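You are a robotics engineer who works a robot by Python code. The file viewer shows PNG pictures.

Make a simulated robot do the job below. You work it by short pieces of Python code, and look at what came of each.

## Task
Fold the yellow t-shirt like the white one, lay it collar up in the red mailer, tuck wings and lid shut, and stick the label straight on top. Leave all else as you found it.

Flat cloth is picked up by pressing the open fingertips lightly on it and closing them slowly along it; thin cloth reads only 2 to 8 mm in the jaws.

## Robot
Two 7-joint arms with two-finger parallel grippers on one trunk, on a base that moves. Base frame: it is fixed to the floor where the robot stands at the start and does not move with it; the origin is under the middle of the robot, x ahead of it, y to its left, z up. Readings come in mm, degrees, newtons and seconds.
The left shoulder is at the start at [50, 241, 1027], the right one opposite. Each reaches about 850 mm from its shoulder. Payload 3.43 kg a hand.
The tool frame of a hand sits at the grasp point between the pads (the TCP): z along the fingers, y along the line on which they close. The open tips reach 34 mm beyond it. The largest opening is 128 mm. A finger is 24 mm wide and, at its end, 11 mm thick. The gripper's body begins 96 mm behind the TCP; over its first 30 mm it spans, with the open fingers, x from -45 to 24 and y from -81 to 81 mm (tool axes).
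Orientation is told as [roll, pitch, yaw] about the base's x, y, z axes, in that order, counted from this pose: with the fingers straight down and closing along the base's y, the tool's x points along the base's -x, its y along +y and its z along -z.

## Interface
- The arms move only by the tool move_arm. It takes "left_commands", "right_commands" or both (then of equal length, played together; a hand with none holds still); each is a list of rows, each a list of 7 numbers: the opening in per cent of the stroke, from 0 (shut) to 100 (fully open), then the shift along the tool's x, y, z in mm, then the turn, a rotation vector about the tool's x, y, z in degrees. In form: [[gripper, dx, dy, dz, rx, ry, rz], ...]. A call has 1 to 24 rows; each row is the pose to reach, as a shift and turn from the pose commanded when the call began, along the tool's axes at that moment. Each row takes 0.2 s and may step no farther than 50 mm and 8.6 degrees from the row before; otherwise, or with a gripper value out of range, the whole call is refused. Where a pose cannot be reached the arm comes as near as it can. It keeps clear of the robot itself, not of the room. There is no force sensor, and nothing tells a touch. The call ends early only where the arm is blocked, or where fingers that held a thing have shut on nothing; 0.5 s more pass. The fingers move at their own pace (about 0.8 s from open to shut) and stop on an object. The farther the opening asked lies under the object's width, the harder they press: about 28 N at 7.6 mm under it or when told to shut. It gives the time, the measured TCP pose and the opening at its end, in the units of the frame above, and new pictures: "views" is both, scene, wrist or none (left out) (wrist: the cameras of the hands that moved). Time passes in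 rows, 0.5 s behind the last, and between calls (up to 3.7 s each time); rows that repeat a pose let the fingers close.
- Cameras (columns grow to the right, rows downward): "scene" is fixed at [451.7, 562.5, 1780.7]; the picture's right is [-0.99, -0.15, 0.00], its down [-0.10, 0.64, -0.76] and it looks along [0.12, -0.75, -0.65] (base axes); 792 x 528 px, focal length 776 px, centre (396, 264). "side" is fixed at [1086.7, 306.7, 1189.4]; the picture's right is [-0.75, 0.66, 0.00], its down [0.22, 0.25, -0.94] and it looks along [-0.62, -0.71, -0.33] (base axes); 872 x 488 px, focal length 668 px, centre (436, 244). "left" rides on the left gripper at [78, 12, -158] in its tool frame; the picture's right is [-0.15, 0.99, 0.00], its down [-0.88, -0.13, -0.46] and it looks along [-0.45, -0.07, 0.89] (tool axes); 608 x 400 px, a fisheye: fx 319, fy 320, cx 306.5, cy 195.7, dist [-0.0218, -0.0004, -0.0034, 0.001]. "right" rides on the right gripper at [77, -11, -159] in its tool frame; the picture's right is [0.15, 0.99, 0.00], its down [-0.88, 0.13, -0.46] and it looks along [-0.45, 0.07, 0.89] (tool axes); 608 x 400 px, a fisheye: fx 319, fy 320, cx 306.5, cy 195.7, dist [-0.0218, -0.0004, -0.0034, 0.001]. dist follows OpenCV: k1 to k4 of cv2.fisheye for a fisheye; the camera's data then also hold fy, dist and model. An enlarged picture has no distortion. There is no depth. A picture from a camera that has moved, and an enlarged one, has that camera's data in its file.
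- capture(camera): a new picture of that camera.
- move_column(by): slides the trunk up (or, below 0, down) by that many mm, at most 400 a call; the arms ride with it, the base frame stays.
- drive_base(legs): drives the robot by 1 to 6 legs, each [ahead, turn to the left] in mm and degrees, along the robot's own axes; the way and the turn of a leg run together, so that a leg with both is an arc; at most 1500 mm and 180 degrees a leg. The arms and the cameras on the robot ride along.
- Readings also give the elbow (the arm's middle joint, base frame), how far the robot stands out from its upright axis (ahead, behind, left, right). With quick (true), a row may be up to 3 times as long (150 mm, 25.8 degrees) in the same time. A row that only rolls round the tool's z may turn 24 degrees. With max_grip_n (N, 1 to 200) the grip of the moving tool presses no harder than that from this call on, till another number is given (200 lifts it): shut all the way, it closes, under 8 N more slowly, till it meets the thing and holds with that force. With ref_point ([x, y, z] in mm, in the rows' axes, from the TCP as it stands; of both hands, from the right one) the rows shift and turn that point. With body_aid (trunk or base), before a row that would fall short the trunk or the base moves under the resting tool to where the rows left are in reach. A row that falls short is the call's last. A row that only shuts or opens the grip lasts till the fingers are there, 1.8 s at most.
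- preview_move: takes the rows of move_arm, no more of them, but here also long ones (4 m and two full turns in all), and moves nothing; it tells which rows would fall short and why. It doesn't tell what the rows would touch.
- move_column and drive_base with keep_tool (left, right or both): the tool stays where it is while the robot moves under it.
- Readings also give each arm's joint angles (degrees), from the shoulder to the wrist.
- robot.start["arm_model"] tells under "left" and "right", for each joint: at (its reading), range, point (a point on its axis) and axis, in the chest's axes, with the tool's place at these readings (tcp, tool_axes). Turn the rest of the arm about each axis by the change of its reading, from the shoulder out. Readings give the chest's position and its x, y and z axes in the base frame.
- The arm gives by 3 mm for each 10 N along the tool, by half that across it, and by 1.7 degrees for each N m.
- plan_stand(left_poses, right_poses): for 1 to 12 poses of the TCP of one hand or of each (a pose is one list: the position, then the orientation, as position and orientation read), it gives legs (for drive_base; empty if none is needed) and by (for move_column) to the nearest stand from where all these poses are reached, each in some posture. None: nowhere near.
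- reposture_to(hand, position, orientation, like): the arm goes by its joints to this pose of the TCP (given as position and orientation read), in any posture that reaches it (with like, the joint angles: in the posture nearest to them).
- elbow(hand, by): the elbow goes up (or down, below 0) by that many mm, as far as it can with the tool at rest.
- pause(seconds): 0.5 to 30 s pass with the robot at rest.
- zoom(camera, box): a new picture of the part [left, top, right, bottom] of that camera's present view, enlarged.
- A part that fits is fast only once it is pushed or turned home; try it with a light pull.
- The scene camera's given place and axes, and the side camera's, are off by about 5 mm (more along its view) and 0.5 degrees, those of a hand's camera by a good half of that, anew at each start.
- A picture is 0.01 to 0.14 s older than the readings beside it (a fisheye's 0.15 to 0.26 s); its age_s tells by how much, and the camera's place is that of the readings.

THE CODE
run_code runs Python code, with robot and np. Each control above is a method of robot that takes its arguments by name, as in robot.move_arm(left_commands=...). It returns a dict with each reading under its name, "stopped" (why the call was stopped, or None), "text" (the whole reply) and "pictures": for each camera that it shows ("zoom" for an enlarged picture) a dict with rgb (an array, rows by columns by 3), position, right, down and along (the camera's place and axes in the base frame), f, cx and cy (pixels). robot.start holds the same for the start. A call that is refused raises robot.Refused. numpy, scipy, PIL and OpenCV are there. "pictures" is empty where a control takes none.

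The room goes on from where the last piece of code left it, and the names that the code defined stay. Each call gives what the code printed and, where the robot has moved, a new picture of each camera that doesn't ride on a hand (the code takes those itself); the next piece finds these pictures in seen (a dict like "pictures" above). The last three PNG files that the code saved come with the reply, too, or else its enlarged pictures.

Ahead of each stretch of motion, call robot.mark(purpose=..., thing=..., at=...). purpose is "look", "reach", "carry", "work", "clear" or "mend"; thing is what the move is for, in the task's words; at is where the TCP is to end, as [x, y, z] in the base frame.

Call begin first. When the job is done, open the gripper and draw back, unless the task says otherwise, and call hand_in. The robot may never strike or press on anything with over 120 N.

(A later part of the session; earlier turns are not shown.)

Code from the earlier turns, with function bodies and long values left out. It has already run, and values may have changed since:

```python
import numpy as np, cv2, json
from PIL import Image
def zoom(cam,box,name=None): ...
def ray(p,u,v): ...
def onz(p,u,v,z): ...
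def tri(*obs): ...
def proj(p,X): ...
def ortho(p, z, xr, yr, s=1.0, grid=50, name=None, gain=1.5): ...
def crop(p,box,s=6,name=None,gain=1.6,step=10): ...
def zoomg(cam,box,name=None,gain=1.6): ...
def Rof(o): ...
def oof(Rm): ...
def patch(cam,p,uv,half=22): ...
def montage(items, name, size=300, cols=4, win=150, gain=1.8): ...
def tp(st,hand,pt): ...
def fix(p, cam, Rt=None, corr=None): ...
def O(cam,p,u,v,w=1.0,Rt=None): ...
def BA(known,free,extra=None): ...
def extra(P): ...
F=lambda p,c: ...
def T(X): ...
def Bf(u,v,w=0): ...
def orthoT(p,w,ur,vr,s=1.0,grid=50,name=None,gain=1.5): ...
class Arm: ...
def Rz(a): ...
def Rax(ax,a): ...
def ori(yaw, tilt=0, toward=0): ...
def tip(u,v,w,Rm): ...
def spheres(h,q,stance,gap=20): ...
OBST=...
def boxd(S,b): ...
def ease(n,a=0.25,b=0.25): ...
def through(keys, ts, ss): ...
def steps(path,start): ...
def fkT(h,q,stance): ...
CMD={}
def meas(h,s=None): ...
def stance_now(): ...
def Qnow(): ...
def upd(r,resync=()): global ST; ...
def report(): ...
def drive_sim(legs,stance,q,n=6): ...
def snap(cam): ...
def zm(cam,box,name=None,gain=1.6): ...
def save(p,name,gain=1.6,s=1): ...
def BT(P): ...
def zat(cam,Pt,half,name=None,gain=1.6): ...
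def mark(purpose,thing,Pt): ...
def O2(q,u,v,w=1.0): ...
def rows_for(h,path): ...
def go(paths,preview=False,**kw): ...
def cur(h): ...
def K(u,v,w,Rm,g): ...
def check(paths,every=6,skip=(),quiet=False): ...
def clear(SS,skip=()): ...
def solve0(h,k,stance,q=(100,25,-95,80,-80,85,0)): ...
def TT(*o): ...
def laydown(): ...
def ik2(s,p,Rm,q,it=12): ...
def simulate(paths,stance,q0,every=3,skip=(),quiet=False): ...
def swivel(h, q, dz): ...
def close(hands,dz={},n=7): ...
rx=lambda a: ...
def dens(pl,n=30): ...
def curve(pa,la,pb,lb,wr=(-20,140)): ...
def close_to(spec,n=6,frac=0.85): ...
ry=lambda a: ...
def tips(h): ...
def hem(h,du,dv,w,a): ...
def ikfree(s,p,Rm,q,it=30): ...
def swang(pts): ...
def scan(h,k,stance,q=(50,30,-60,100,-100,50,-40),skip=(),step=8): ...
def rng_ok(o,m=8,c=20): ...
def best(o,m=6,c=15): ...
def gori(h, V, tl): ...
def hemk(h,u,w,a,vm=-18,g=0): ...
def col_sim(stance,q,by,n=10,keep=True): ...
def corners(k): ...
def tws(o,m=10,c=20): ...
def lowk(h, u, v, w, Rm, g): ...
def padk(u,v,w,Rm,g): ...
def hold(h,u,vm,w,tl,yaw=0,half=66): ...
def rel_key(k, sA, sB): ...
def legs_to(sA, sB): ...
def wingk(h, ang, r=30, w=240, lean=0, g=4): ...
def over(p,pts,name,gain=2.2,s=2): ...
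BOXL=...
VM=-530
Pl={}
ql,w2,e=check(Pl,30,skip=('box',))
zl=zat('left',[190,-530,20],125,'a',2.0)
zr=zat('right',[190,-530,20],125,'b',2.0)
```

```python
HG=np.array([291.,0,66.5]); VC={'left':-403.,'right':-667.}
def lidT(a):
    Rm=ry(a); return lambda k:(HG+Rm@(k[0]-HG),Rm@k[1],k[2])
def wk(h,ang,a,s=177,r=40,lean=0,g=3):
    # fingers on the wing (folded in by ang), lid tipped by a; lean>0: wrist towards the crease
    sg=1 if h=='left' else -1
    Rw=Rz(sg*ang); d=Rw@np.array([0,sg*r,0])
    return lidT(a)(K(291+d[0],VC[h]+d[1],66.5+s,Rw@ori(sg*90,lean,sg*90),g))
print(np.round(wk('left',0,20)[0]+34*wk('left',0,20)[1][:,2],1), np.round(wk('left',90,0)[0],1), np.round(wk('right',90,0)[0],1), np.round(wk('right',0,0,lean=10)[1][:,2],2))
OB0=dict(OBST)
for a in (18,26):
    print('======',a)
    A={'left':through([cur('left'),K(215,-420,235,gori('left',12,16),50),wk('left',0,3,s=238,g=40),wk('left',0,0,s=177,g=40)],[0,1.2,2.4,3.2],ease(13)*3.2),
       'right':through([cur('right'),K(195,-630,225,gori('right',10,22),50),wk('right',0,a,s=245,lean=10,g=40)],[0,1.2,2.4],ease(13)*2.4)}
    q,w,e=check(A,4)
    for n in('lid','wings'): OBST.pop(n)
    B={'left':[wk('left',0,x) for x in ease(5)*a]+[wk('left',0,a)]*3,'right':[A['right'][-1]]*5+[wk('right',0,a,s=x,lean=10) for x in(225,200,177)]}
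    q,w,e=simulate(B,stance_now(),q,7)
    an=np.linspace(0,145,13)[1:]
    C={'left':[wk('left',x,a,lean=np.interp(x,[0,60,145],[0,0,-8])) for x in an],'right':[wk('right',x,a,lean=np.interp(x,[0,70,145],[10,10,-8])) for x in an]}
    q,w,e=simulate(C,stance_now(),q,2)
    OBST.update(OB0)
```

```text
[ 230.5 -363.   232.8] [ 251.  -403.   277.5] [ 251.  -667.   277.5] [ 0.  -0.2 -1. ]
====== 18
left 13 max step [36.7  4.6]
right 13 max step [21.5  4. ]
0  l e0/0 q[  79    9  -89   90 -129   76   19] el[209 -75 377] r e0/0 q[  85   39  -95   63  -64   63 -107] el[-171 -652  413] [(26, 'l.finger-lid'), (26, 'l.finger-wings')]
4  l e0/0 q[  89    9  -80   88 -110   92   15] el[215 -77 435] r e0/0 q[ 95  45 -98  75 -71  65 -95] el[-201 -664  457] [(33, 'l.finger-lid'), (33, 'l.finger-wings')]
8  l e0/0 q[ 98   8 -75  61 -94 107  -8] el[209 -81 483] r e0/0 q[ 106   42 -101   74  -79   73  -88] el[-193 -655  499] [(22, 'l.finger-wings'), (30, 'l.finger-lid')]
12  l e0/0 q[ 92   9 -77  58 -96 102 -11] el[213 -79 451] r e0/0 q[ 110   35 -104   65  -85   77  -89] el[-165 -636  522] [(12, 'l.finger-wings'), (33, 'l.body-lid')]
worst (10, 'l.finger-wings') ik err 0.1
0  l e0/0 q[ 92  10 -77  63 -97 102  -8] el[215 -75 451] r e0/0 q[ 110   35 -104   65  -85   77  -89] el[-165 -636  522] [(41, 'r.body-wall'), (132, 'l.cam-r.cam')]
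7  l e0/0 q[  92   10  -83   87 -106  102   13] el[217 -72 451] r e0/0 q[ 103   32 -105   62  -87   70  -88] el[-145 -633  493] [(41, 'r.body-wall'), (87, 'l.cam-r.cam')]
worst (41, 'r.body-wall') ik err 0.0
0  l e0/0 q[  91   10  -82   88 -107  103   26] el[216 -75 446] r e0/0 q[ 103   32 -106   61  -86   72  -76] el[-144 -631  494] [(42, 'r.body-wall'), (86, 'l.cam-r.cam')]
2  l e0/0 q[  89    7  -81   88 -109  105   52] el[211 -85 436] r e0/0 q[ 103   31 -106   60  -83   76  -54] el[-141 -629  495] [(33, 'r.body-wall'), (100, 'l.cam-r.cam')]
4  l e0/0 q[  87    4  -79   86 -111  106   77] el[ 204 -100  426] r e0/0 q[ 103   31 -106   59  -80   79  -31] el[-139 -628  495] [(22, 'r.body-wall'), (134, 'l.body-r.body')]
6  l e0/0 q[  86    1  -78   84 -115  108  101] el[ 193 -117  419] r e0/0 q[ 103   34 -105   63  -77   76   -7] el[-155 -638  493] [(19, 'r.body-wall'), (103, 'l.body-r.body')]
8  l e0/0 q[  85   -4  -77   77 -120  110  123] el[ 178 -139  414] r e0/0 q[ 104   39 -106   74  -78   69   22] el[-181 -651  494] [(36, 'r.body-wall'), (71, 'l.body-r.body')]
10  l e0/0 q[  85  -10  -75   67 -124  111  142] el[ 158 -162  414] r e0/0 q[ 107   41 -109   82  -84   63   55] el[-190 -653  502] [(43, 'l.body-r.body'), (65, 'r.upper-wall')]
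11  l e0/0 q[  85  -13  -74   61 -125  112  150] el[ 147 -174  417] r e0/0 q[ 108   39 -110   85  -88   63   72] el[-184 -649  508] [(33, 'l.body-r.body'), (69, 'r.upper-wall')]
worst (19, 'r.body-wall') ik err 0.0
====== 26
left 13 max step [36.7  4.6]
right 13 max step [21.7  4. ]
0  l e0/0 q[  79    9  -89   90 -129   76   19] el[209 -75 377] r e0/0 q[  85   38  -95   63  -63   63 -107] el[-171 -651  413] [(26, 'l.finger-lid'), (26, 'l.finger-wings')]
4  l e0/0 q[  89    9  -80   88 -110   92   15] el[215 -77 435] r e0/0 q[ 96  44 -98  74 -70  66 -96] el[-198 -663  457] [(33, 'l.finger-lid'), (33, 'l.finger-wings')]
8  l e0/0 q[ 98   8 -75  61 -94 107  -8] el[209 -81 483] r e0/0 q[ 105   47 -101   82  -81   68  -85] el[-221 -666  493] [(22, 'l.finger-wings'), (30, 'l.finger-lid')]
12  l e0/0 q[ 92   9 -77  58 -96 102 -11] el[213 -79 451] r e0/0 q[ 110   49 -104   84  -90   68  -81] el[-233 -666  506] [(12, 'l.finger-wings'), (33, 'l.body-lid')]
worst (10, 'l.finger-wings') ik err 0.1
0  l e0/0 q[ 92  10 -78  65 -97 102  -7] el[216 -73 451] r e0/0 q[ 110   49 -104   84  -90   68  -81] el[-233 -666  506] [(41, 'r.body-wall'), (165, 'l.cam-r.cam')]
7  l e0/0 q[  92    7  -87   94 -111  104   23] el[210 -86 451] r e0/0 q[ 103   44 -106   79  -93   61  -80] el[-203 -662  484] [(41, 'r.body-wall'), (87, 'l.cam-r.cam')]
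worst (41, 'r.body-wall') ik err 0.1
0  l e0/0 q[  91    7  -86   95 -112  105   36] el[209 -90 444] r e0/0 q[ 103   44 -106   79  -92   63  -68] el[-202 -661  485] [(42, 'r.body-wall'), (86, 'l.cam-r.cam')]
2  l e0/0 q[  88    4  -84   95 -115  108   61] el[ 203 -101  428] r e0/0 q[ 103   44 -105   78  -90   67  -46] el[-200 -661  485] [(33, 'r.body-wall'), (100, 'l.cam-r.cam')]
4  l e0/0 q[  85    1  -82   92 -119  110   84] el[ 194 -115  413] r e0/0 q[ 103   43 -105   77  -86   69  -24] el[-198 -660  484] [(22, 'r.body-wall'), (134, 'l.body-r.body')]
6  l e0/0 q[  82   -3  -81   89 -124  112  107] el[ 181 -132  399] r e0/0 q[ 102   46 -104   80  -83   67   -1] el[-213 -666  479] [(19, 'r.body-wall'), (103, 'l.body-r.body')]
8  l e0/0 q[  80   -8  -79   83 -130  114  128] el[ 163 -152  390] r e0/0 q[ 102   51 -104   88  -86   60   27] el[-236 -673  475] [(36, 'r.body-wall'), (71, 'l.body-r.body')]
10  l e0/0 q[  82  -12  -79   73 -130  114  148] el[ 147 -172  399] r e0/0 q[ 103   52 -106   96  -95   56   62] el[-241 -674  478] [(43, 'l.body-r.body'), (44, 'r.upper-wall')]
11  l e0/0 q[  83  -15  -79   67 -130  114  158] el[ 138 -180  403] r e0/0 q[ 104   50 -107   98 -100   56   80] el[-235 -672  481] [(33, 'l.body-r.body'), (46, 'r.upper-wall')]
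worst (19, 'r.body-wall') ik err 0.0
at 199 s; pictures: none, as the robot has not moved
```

```python
a0=16
A={'left':through([cur('left'),K(212,-422,235,gori('left',12,16),50),wk('left',0,3,s=240,g=36),wk('left',0,0,s=177,g=30)],[0,1.2,2.4,3.2],ease(13)*3.2),
   'right':through([cur('right'),K(198,-630,225,gori('right',8,21),50),wk('right',0,a0,s=245,lean=10,g=36)],[0,1.2,2.4],ease(13)*2.4)}
q,w,e=check(A,2)
r=go(A,True)
if 'every row' in r['text'] and w[0]>3:
    mark('reach','mailer wings',A['left'][-1][0])
    go(A)
    lA=snap('left'); rA=snap('right')
    over(lA,BOXL,'a',1.8); zd=zat('side',[291,-380,260],45,'b',1.8); zs=zat('scene',[291,-380,260],45,'c',1.8)
```

```text
left 13 max step [38.   4.6]
right 13 max step [21.6  3.6]
0  l e0/0 q[  79    9  -89   90 -129   76   20] el[209 -75 377] r e0/0 q[  85   39  -95   63  -64   63 -107] el[-171 -652  413] [(26, 'l.finger-lid'), (26, 'l.finger-wings')]
2  l e0/0 q[  83    9  -85   90 -120   83   17] el[213 -77 403] r e0/0 q[  90   42  -97   70  -67   63 -100] el[-186 -659  434] [(31, 'l.finger-lid'), (31, 'l.finger-wings')]
4  l e0/0 q[  89    9  -80   88 -111   92   15] el[214 -79 435] r e0/0 q[ 96  44 -99  75 -72  66 -94] el[-196 -662  460] [(36, 'l.finger-lid'), (36, 'l.finger-wings')]
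6  l e0/0 q[  94   10  -76   79 -100  100    6] el[216 -71 463] r e0/0 q[ 102   43 -100   76  -76   69  -89] el[-197 -660  482] [(14, 'l.finger-wings'), (17, 'l.finger-lid')]
8  l e0/0 q[ 98   8 -75  61 -94 107  -8] el[209 -81 484] r e0/0 q[ 106   39 -102   72  -79   74  -88] el[-182 -650  503] [(24, 'l.finger-wings'), (30, 'l.finger-lid')]
10  l e0/0 q[ 95   8 -76  58 -95 105 -11] el[211 -82 467] r e0/0 q[ 109   34 -103   63  -82   78  -90] el[-159 -634  519] [(6, 'l.finger-wings'), (33, 'l.finger-lid')]
12  l e0/0 q[ 92   9 -77  58 -96 102 -11] el[213 -79 451] r e0/0 q[ 109   31 -104   58  -83   79  -91] el[-146 -625  524] [(7, 'l.finger-wings'), (33, 'l.body-lid')]
worst (6, 'l.finger-wings') ik err 0.1
preview: every row is in reach
EXTRA ["left joints allow a turn about the tool's z of: [160.0, -180.0]", "right joints allow a turn about the tool's z of: [260.0, -80.0]"]
t 202.5 stopped None stance [-231.3 -137.6  -29.3  438.1]
left tip [ 291.4 -363.3  243.5] meas-cmd [ 0.3 -0.2  0. ] rot [-0.1 -0.2  0.2] gap 32.0 q [ 94   9 -82  58 -91 100 -11] el [214. -77. 464.]
right tip [ 223.8 -706.7  301.8] meas-cmd [ 0.5  0.3 -0.2] rot [ 0.   0.2 -0.1] gap 36.4 q [ 109   31 -104   58  -84   79  -91] el [-145. -624.  524.]
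at 202 s; pictures: scene, side, a.png, b.png, c.png
```

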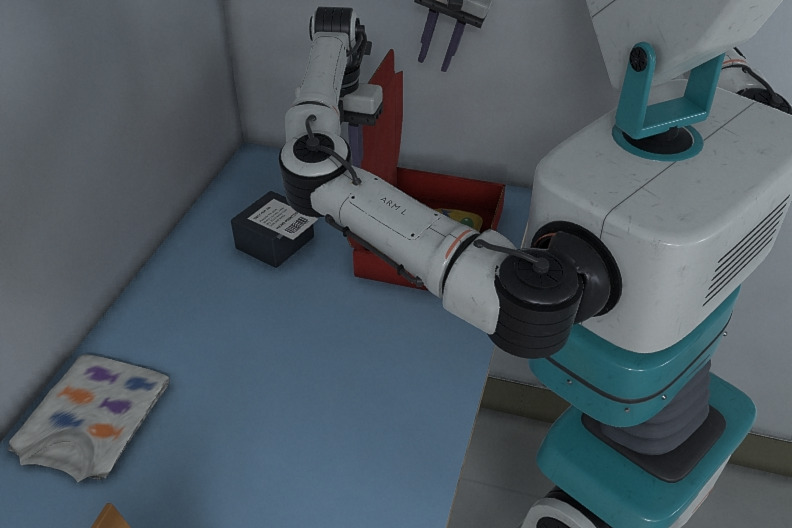

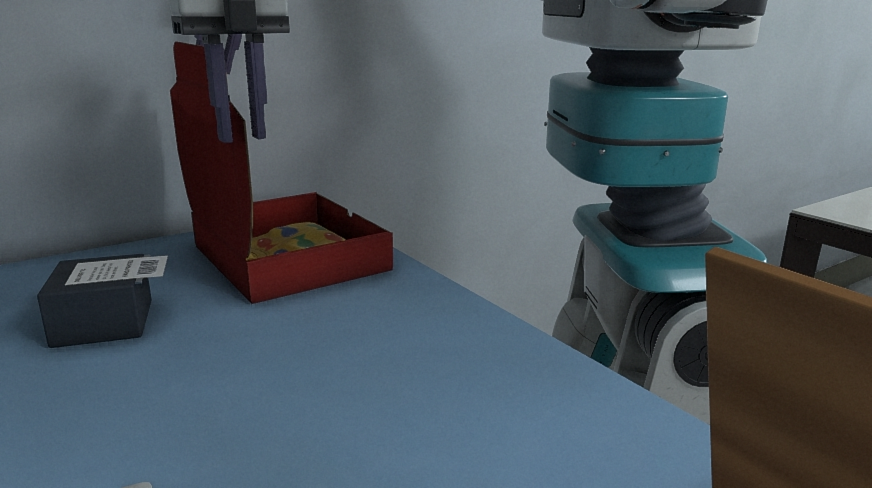

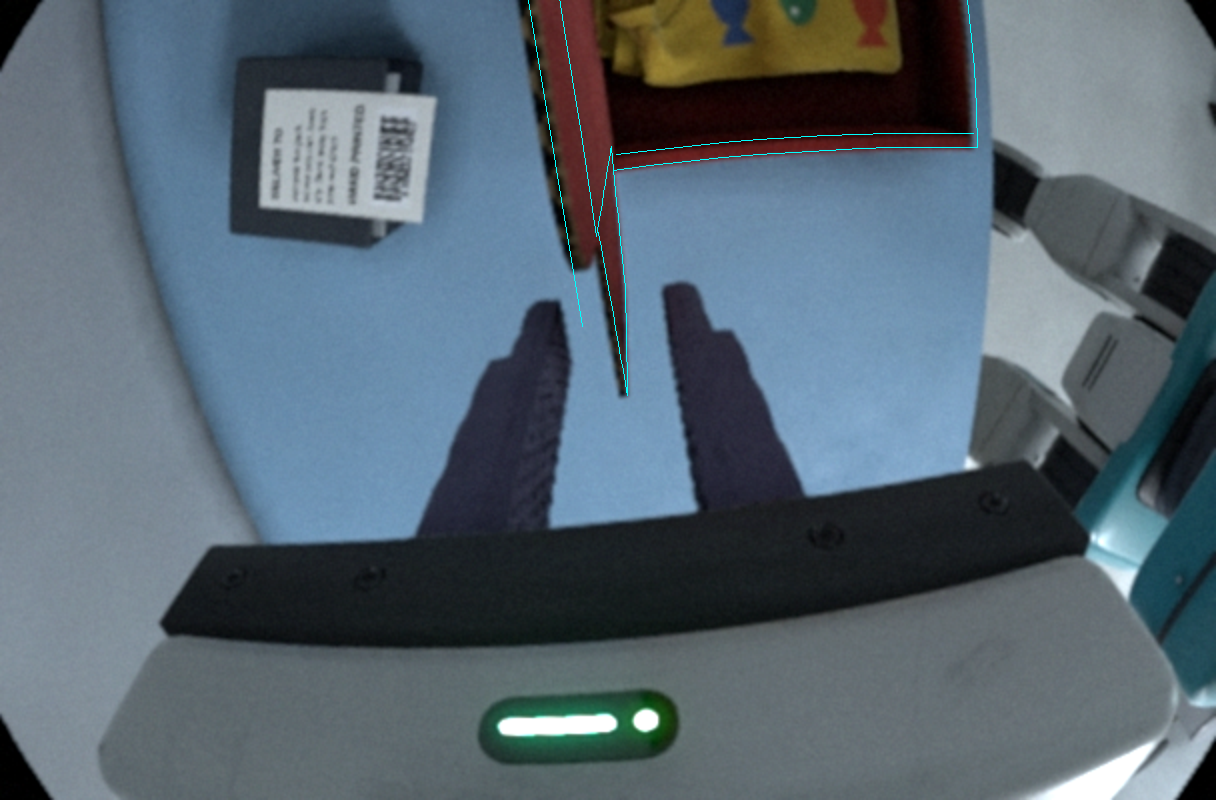

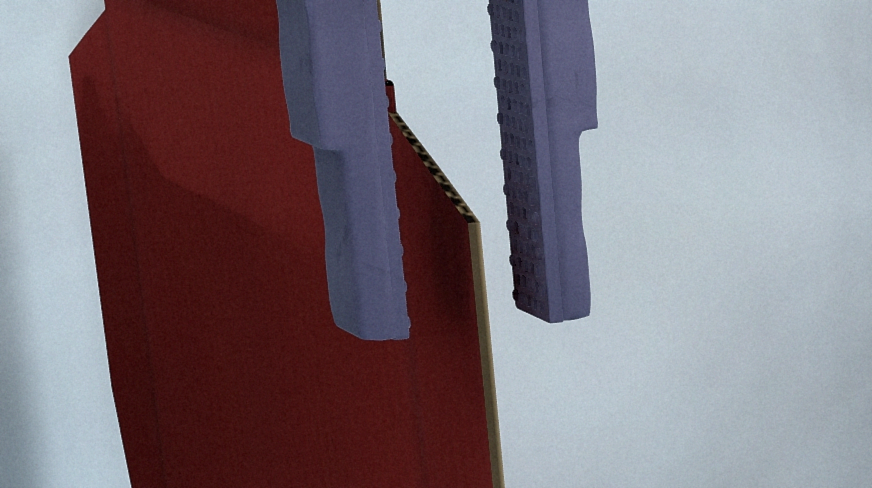

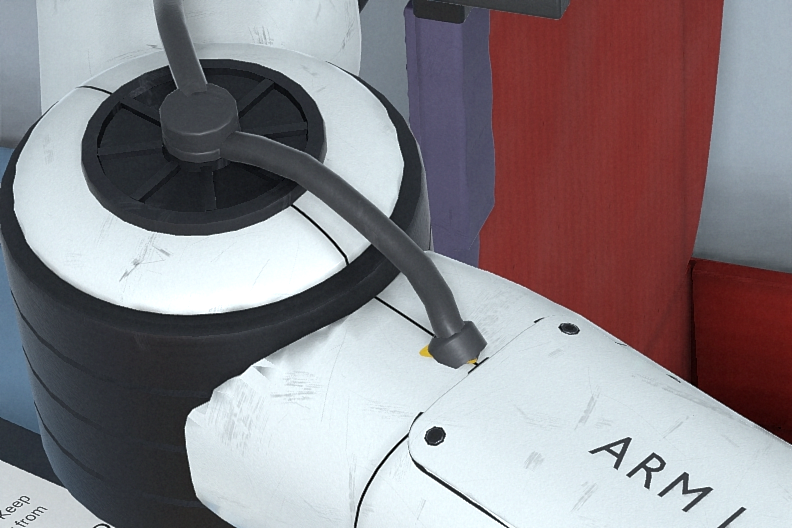

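```python
LAB1=zat('left',[450,-433,76],60,'a',1.6); LABS=zat('side',[450,-433,60],45,'b',1.5); LABC=zat('scene',[450,-433,60],45,None,1.5)
over(rA,BOXL,'c',2.0)
```

```text
at 202 s; pictures: a.png, b.png, c.png
```

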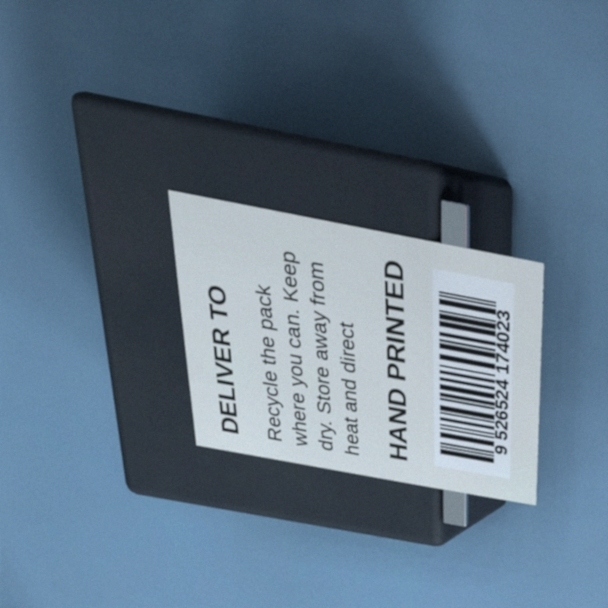

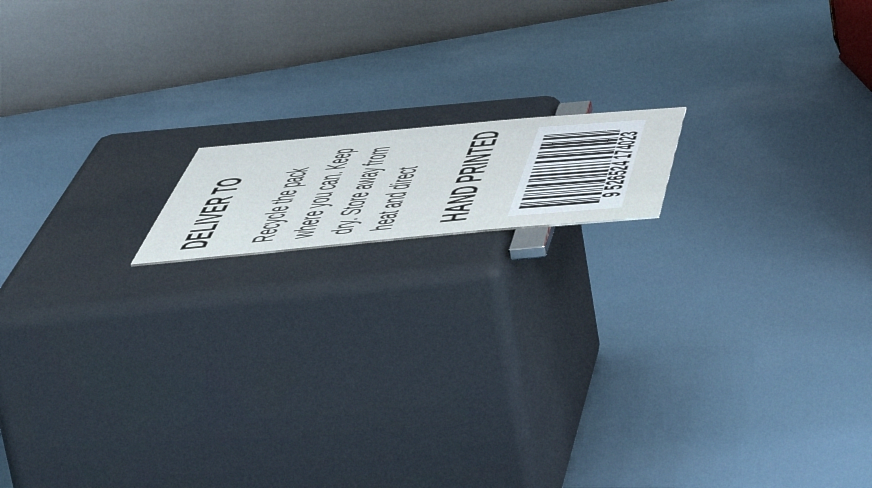

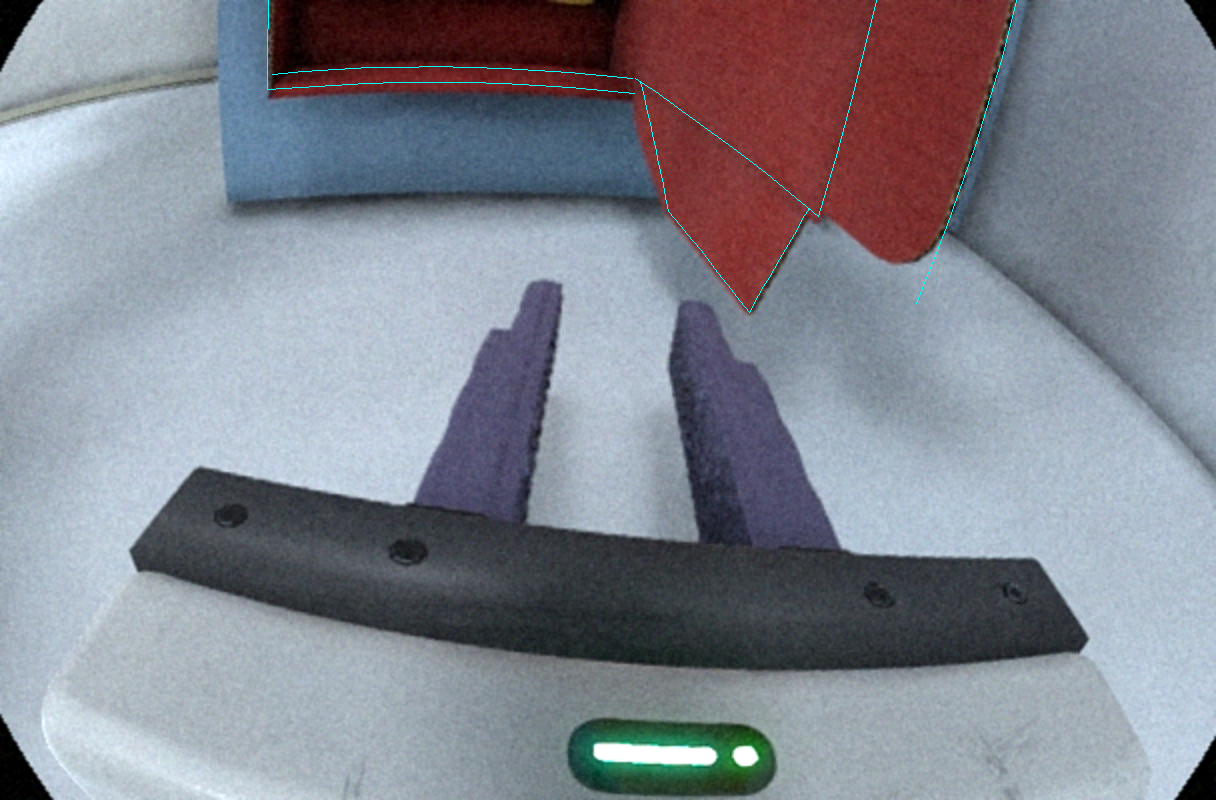

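```python
VC={'left':-406.,'right':-665.5}
B={'left':[wk('left',0,0,r=43,g=14),wk('left',0,0.3,r=43,g=4.5)]+[wk('left',0,0.3+x,r=43,g=4.5) for x in ease(6,0.3,0.3)*(a0+0.5)]}
for n in('lid','wings'): OBST.pop(n,None)
q,w,e=check(B,8)
r=go(B,True)
def lidlines(a,wl=0,wr=0,fl=0):
    f=lambda P:[tuple(HG+ry(a)@(np.array(x,float)-HG)) for x in P]
    out=[f([(291,-403,67),(291,-403,295),(291,-669,295),(291,-669,67)])]
    c,s=np.cos(np.radians(fl)),np.sin(np.radians(fl))
    out.append(f([(291-d*s,v,295+d*c) for v,d in((-407,0),(-412,45),(-425,57),(-647,57),(-660,45),(-665,0))]))
    for h,an,sg in(('left',wl,1),('right',wr,-1)):
        c,s=np.cos(np.radians(an)),np.sin(np.radians(an))
        out.append(f([(291-d*s,VC[h]+sg*d*c,w) for d,w in((3,72),(25,95),(43,128),(56,166),(56,269),(3,288))]))
    return out
RIM=[[(59,-392,67),(292,-392,67)],[(59,-680,67),(292,-680,67)],[(59,-392,67),(59,-680,67)],[(62,-402,67),(289,-402,67)],[(62,-670,67),(289,-670,67)]]
if 'every row' in r['text'] and w[0]>10:
    mark('work','mailer lid',B['left'][-1][0])
    go(B)
    lA=snap('left'); rA=snap('right'); sd_=snap('side')
    over(lA,RIM+lidlines(a0),'a',1.8); over(rA,RIM+lidlines(a0),'b',2.0)
    zd=zat('side',[220,-500,180],130,None); over(zd,RIM+lidlines(a0),'c',1.6,1)
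```

```text
left 8 max step [13.7  3.7]
0  l e0/0 q[ 94   9 -82  58 -91 100 -11] el[214 -77 464] [(41, 'r.body-wall'), (131, 'l.cam-r.cam')]
7  l e0/0 q[  96   11  -87   85 -101   98   13] el[216 -68 471] [(41, 'r.body-wall'), (94, 'l.cam-r.cam')]
worst (41, 'r.body-wall') ik err 0.0
preview: every row is in reach
EXTRA ["left joints allow a turn about the tool's z of: [180.0, -160.0]"]
t 204.9 stopped None stance [-231.3 -137.5  -29.3  438.1]
left tip [ 240.3 -363.   237. ] meas-cmd [0.4 0.  1. ] rot [-0.1 -0.2  0.2] gap 4.6 q [  96   11  -87   86 -101   98   13] el [216. -68. 472.]
right tip [ 223.6 -706.8  301.7] meas-cmd [ 0.2  0.3 -0.3] rot [-0.1  0.1 -0.1] gap 36.4 q [ 109   31 -104   58  -84   79  -91] el [-146. -624.  524.]
at 205 s; pictures: scene, side, a.png, b.png, c.png
```

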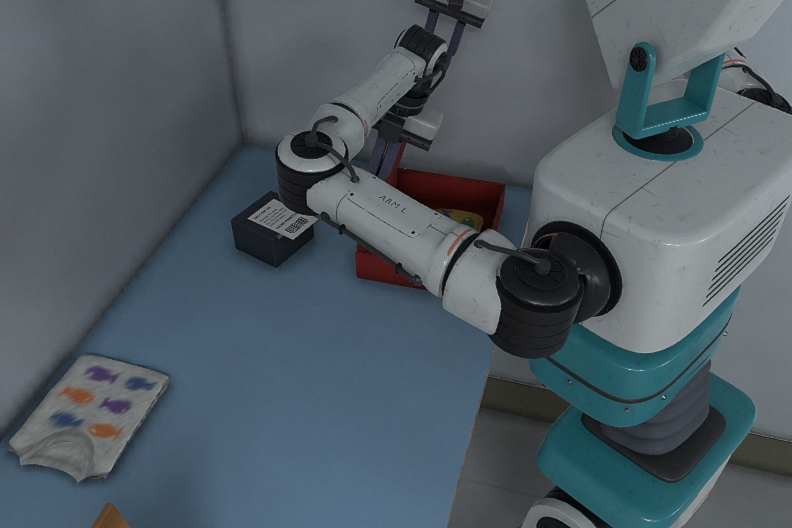

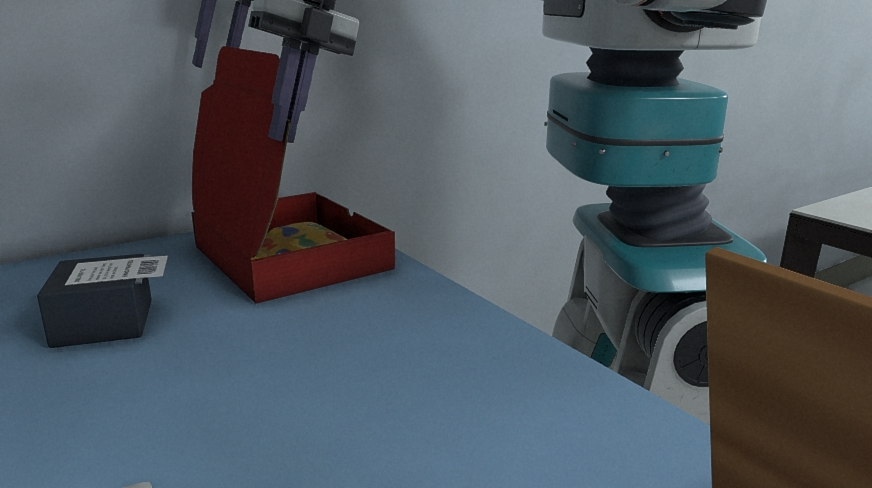

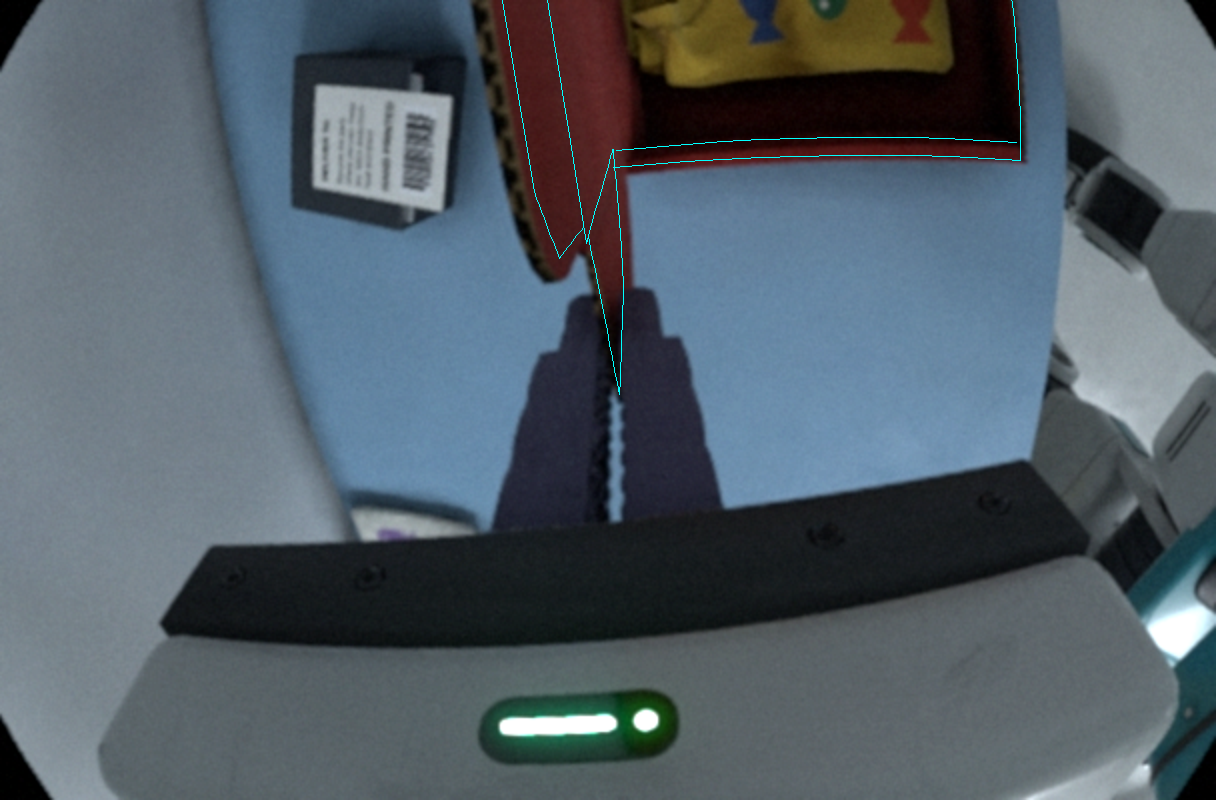

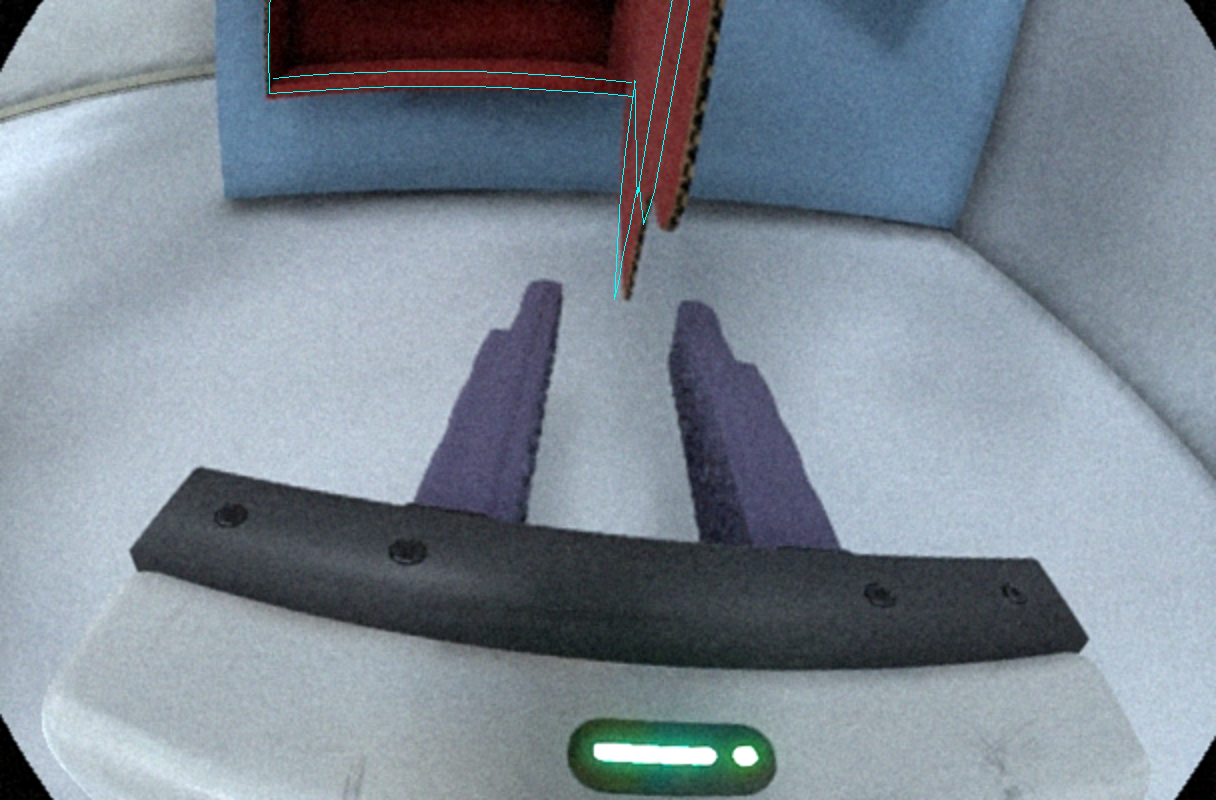

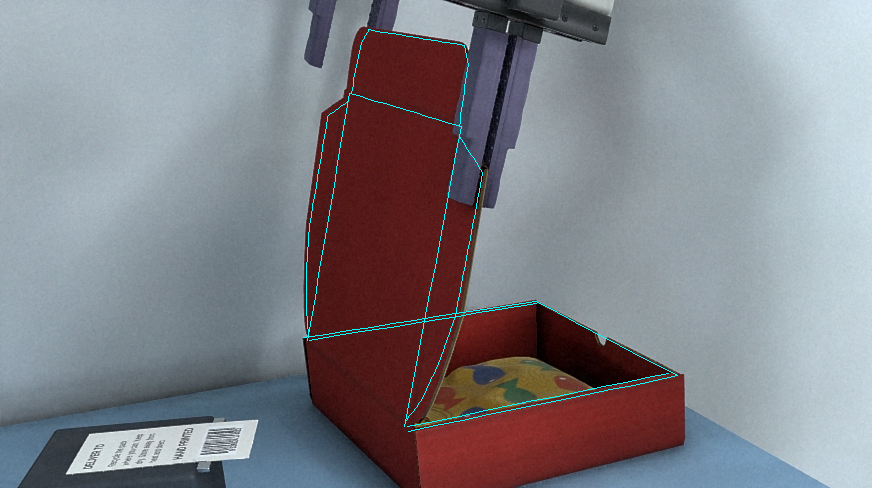

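```python
z1=zat('side',[175,-470,40],55,None); over(z1,RIM+[[(292,-392,67),(292,-392,1.5),(59,-392,1.5),(59,-392,67)],[(292,-392,1.5),(292,-680,1.5),(292,-680,67)]],'a',1.8,1)
z2=zat('left',[175,-400,60],130,None); over(z2,RIM,'b',2.0,1)
z3=zat('right',[175,-670,60],130,None); over(z3,RIM,'c',2.0,1)
```

```text
at 205 s; pictures: a.png, b.png, c.png
```

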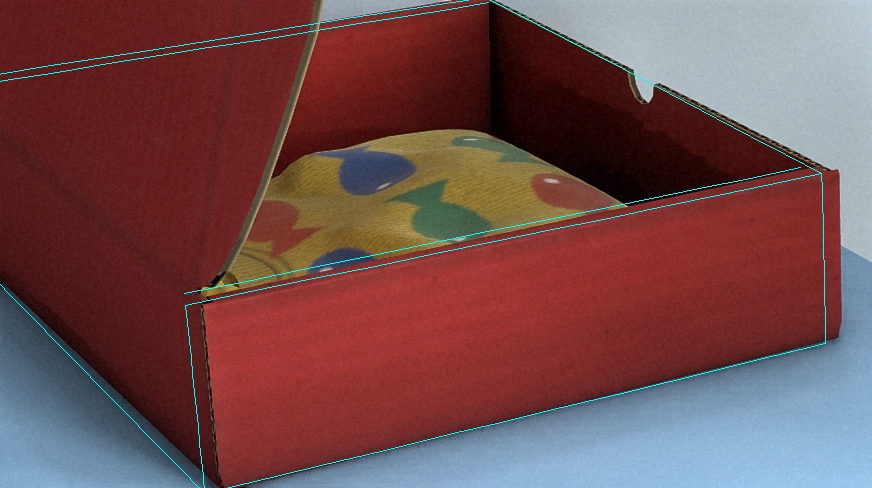

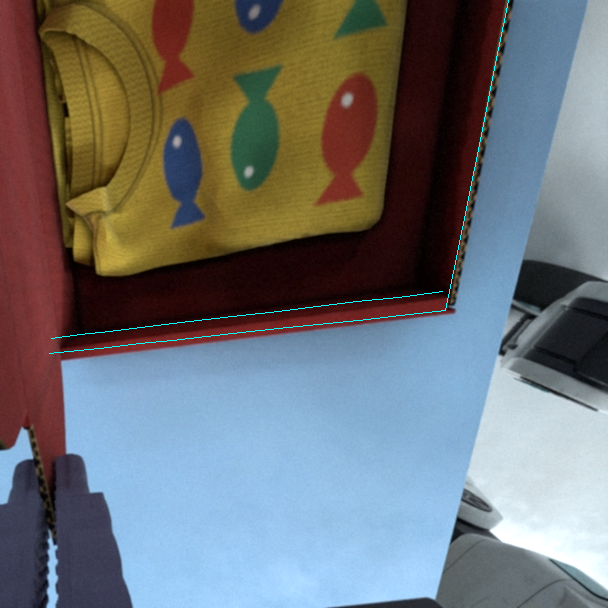

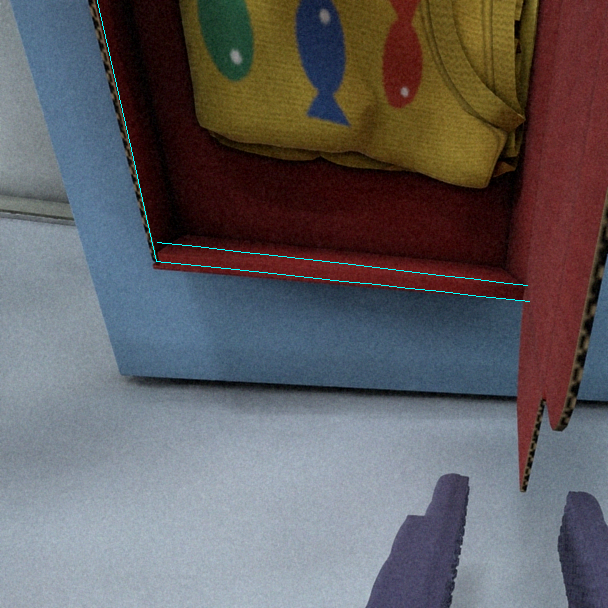

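```python
BX=[-3.,0.,1.1]; BC=np.array([175.5,-536,0])
def bxP(P): return BC+Rz(BX[2])@(np.array(P,float)-BC)+[BX[0],BX[1],0]
def bx(k): return (bxP(k[0]),Rz(BX[2])@k[1],k[2])
def bxl(L_): return [[tuple(bxP(x)) for x in l] for l in L_]
a1=15.2
D1={'right':through([cur('right'),bx(wk('right',0,a1,s=215,r=42,lean=10,g=28)),bx(wk('right',0,a1,s=177,r=42,lean=10,g=16))],[0,1,2],ease(4,0.3,0.3)*2)+[bx(wk('right',0,a1,r=42,lean=10,g=4.5))]*2}
q,w,e=check(D1,8)
an=ease(21,0.12,0.15)*146
lean={'left':lambda x:np.interp(x,[0,70,146],[0,0,-6]),'right':lambda x:np.interp(x,[0,70,146],[10,10,-6])}
rr={'left':42,'right':42}
C={h:[bx(wk(h,x,a1,r=rr[h],lean=lean[h](x),g=4.5)) for x in an] for h in CMD}
for h in C: print(h,steps(C[h],D1['right'][-1] if h=='right' else cur(h)))
q2,w2,e2=simulate(C,stance_now(),q,4)
r=go({'right':D1['right']+C['right'],'left':[cur('left')]*len(D1['right'])+C['left']},True)
```

```text
right 6 max step [24.7  0.9]
0  r e0/0 q[ 108   30 -104   57  -84   79  -92] el[-142 -623  519] [(41, 'r.body-wall'), (92, 'l.cam-r.cam')]
5  r e0/0 q[ 102   27 -105   54  -85   73  -93] el[-123 -618  493] [(41, 'r.body-wall'), (88, 'l.cam-r.cam')]
worst (41, 'r.body-wall') ik err 0.0
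left (np.float64(6.022321762337237), np.float64(7.731660028924829))
right (np.float64(5.903120704499846), np.float64(7.87641769068803))
0  l e0/0 q[  96   11  -86   84 -100   99   16] el[216 -69 469] r e0/0 q[ 102   27 -105   53  -85   74  -90] el[-123 -618  493] [(41, 'r.body-wall'), (86, 'l.cam-r.cam')]
4  l e0/0 q[  94    9  -85   86 -101  100   48] el[213 -79 462] r e0/0 q[ 103   27 -106   52  -82   78  -62] el[-120 -615  495] [(37, 'r.body-wall'), (95, 'l.cam-r.cam')]
8  l e0/0 q[  93    5  -84   83 -103  101   79] el[204 -98 454] r e0/0 q[ 102   26 -106   51  -79   82  -33] el[-118 -613  495] [(22, 'r.body-wall'), (128, 'l.body-r.body')]
12  l e0/0 q[  91    0  -83   78 -106  102  110] el[ 191 -120  449] r e0/0 q[ 103   32 -105   60  -75   78   -1] el[-143 -631  495] [(24, 'r.body-wall'), (86, 'l.body-r.body')]
16  l e0/0 q[  91   -6  -83   68 -110  104  136] el[ 171 -148  447] r e0/0 q[ 105   36 -107   72  -78   70   38] el[-166 -643  501] [(51, 'l.body-r.body'), (57, 'r.body-wall')]
20  l e0/0 q[  91  -11  -82   58 -111  105  152] el[ 154 -167  448] r e0/0 q[ 108   35 -110   77  -82   67   67] el[-163 -639  511] [(36, 'l.body-r.body'), (70, 'r.cam-wall')]
worst (20, 'r.body-wall') ik err 0.1
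preview: every row is in reach
at 205 s; pictures: scene, side
```

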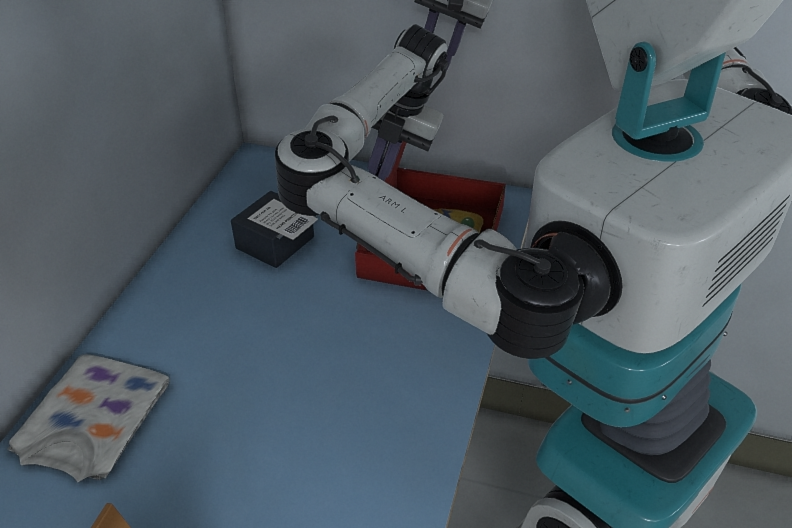

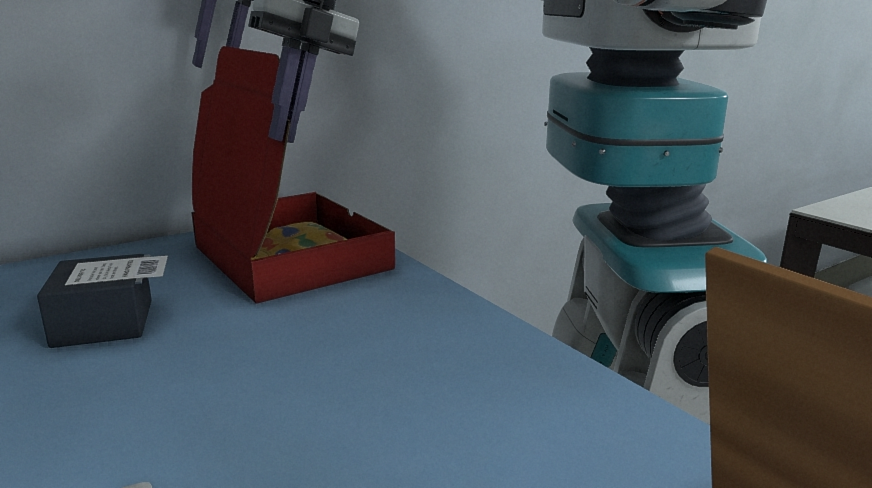

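```python
an=ease(13,0.15,0.15)*92
C={h:[bx(wk(h,x,a1,r=rr[h],lean=lean[h](x),g=4.5)) for x in an] for h in CMD}
PP={'right':D1['right']+C['right'],'left':[cur('left')]*len(D1['right'])+C['left']}
q,w,e=check(PP,30)
mark('work','mailer wings',PP['right'][-1][0])
go(PP)
lA=snap('left'); rA=snap('right')
over(lA,bxl(RIM+lidlines(a1,92,92)),'a',1.8); over(rA,bxl(RIM+lidlines(a1,92,92)),'b',2.0)
zd=zat('side',[220,-500,180],130,None); over(zd,bxl(RIM+lidlines(a1,92,92)),'c',1.6,1)
```

```text
right 19 max step [24.7  8.2]
left 19 max step [5.9 8. ]
0  l e0/0 q[  96   11  -87   85 -101   98   13] el[216 -68 471] r e0/0 q[ 108   30 -104   57  -84   79  -92] el[-142 -623  519] [(41, 'r.body-wall'), (92, 'l.cam-r.cam')]
18  l e0/0 q[  92    0  -83   79 -106  102  108] el[ 192 -119  449] r e0/0 q[ 103   31 -105   59  -75   79   -2] el[-141 -630  495] [(23, 'r.body-wall'), (88, 'l.body-r.body')]
worst (20, 'r.body-wall') ik err 0.1
EXTRA ["left joints allow a turn about the tool's z of: [220.0, -120.0]", "right joints allow a turn about the tool's z of: [230.0, -110.0]", 'stopped in row 12 (right hand): the held thing left the tool; the commanded pose is now the measured one']
t 208.9 stopped stopped in row 12 (right hand): the held thing left the tool; the commanded pose is now the measured one stance [-231.1 -137.5  -29.3  438.1]
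left tip [ 213.8 -370.9  231.2] meas-cmd [16.4 35.9  5.3] rot [ 15.    2.3 -52. ] gap 5.8 q [  94    8  -85   85 -101  100   54] el [212. -82. 460.]
right tip [ 220.  -699.8  230.9] meas-cmd [ 16.8 -31.4   4.3] rot [-16.6   4.1  51.6] gap 4.8 q [ 102   27 -105   52  -83   80  -57] el [-120. -616.  492.]
at 209 s; pictures: scene, side, a.png, b.png, c.png
```

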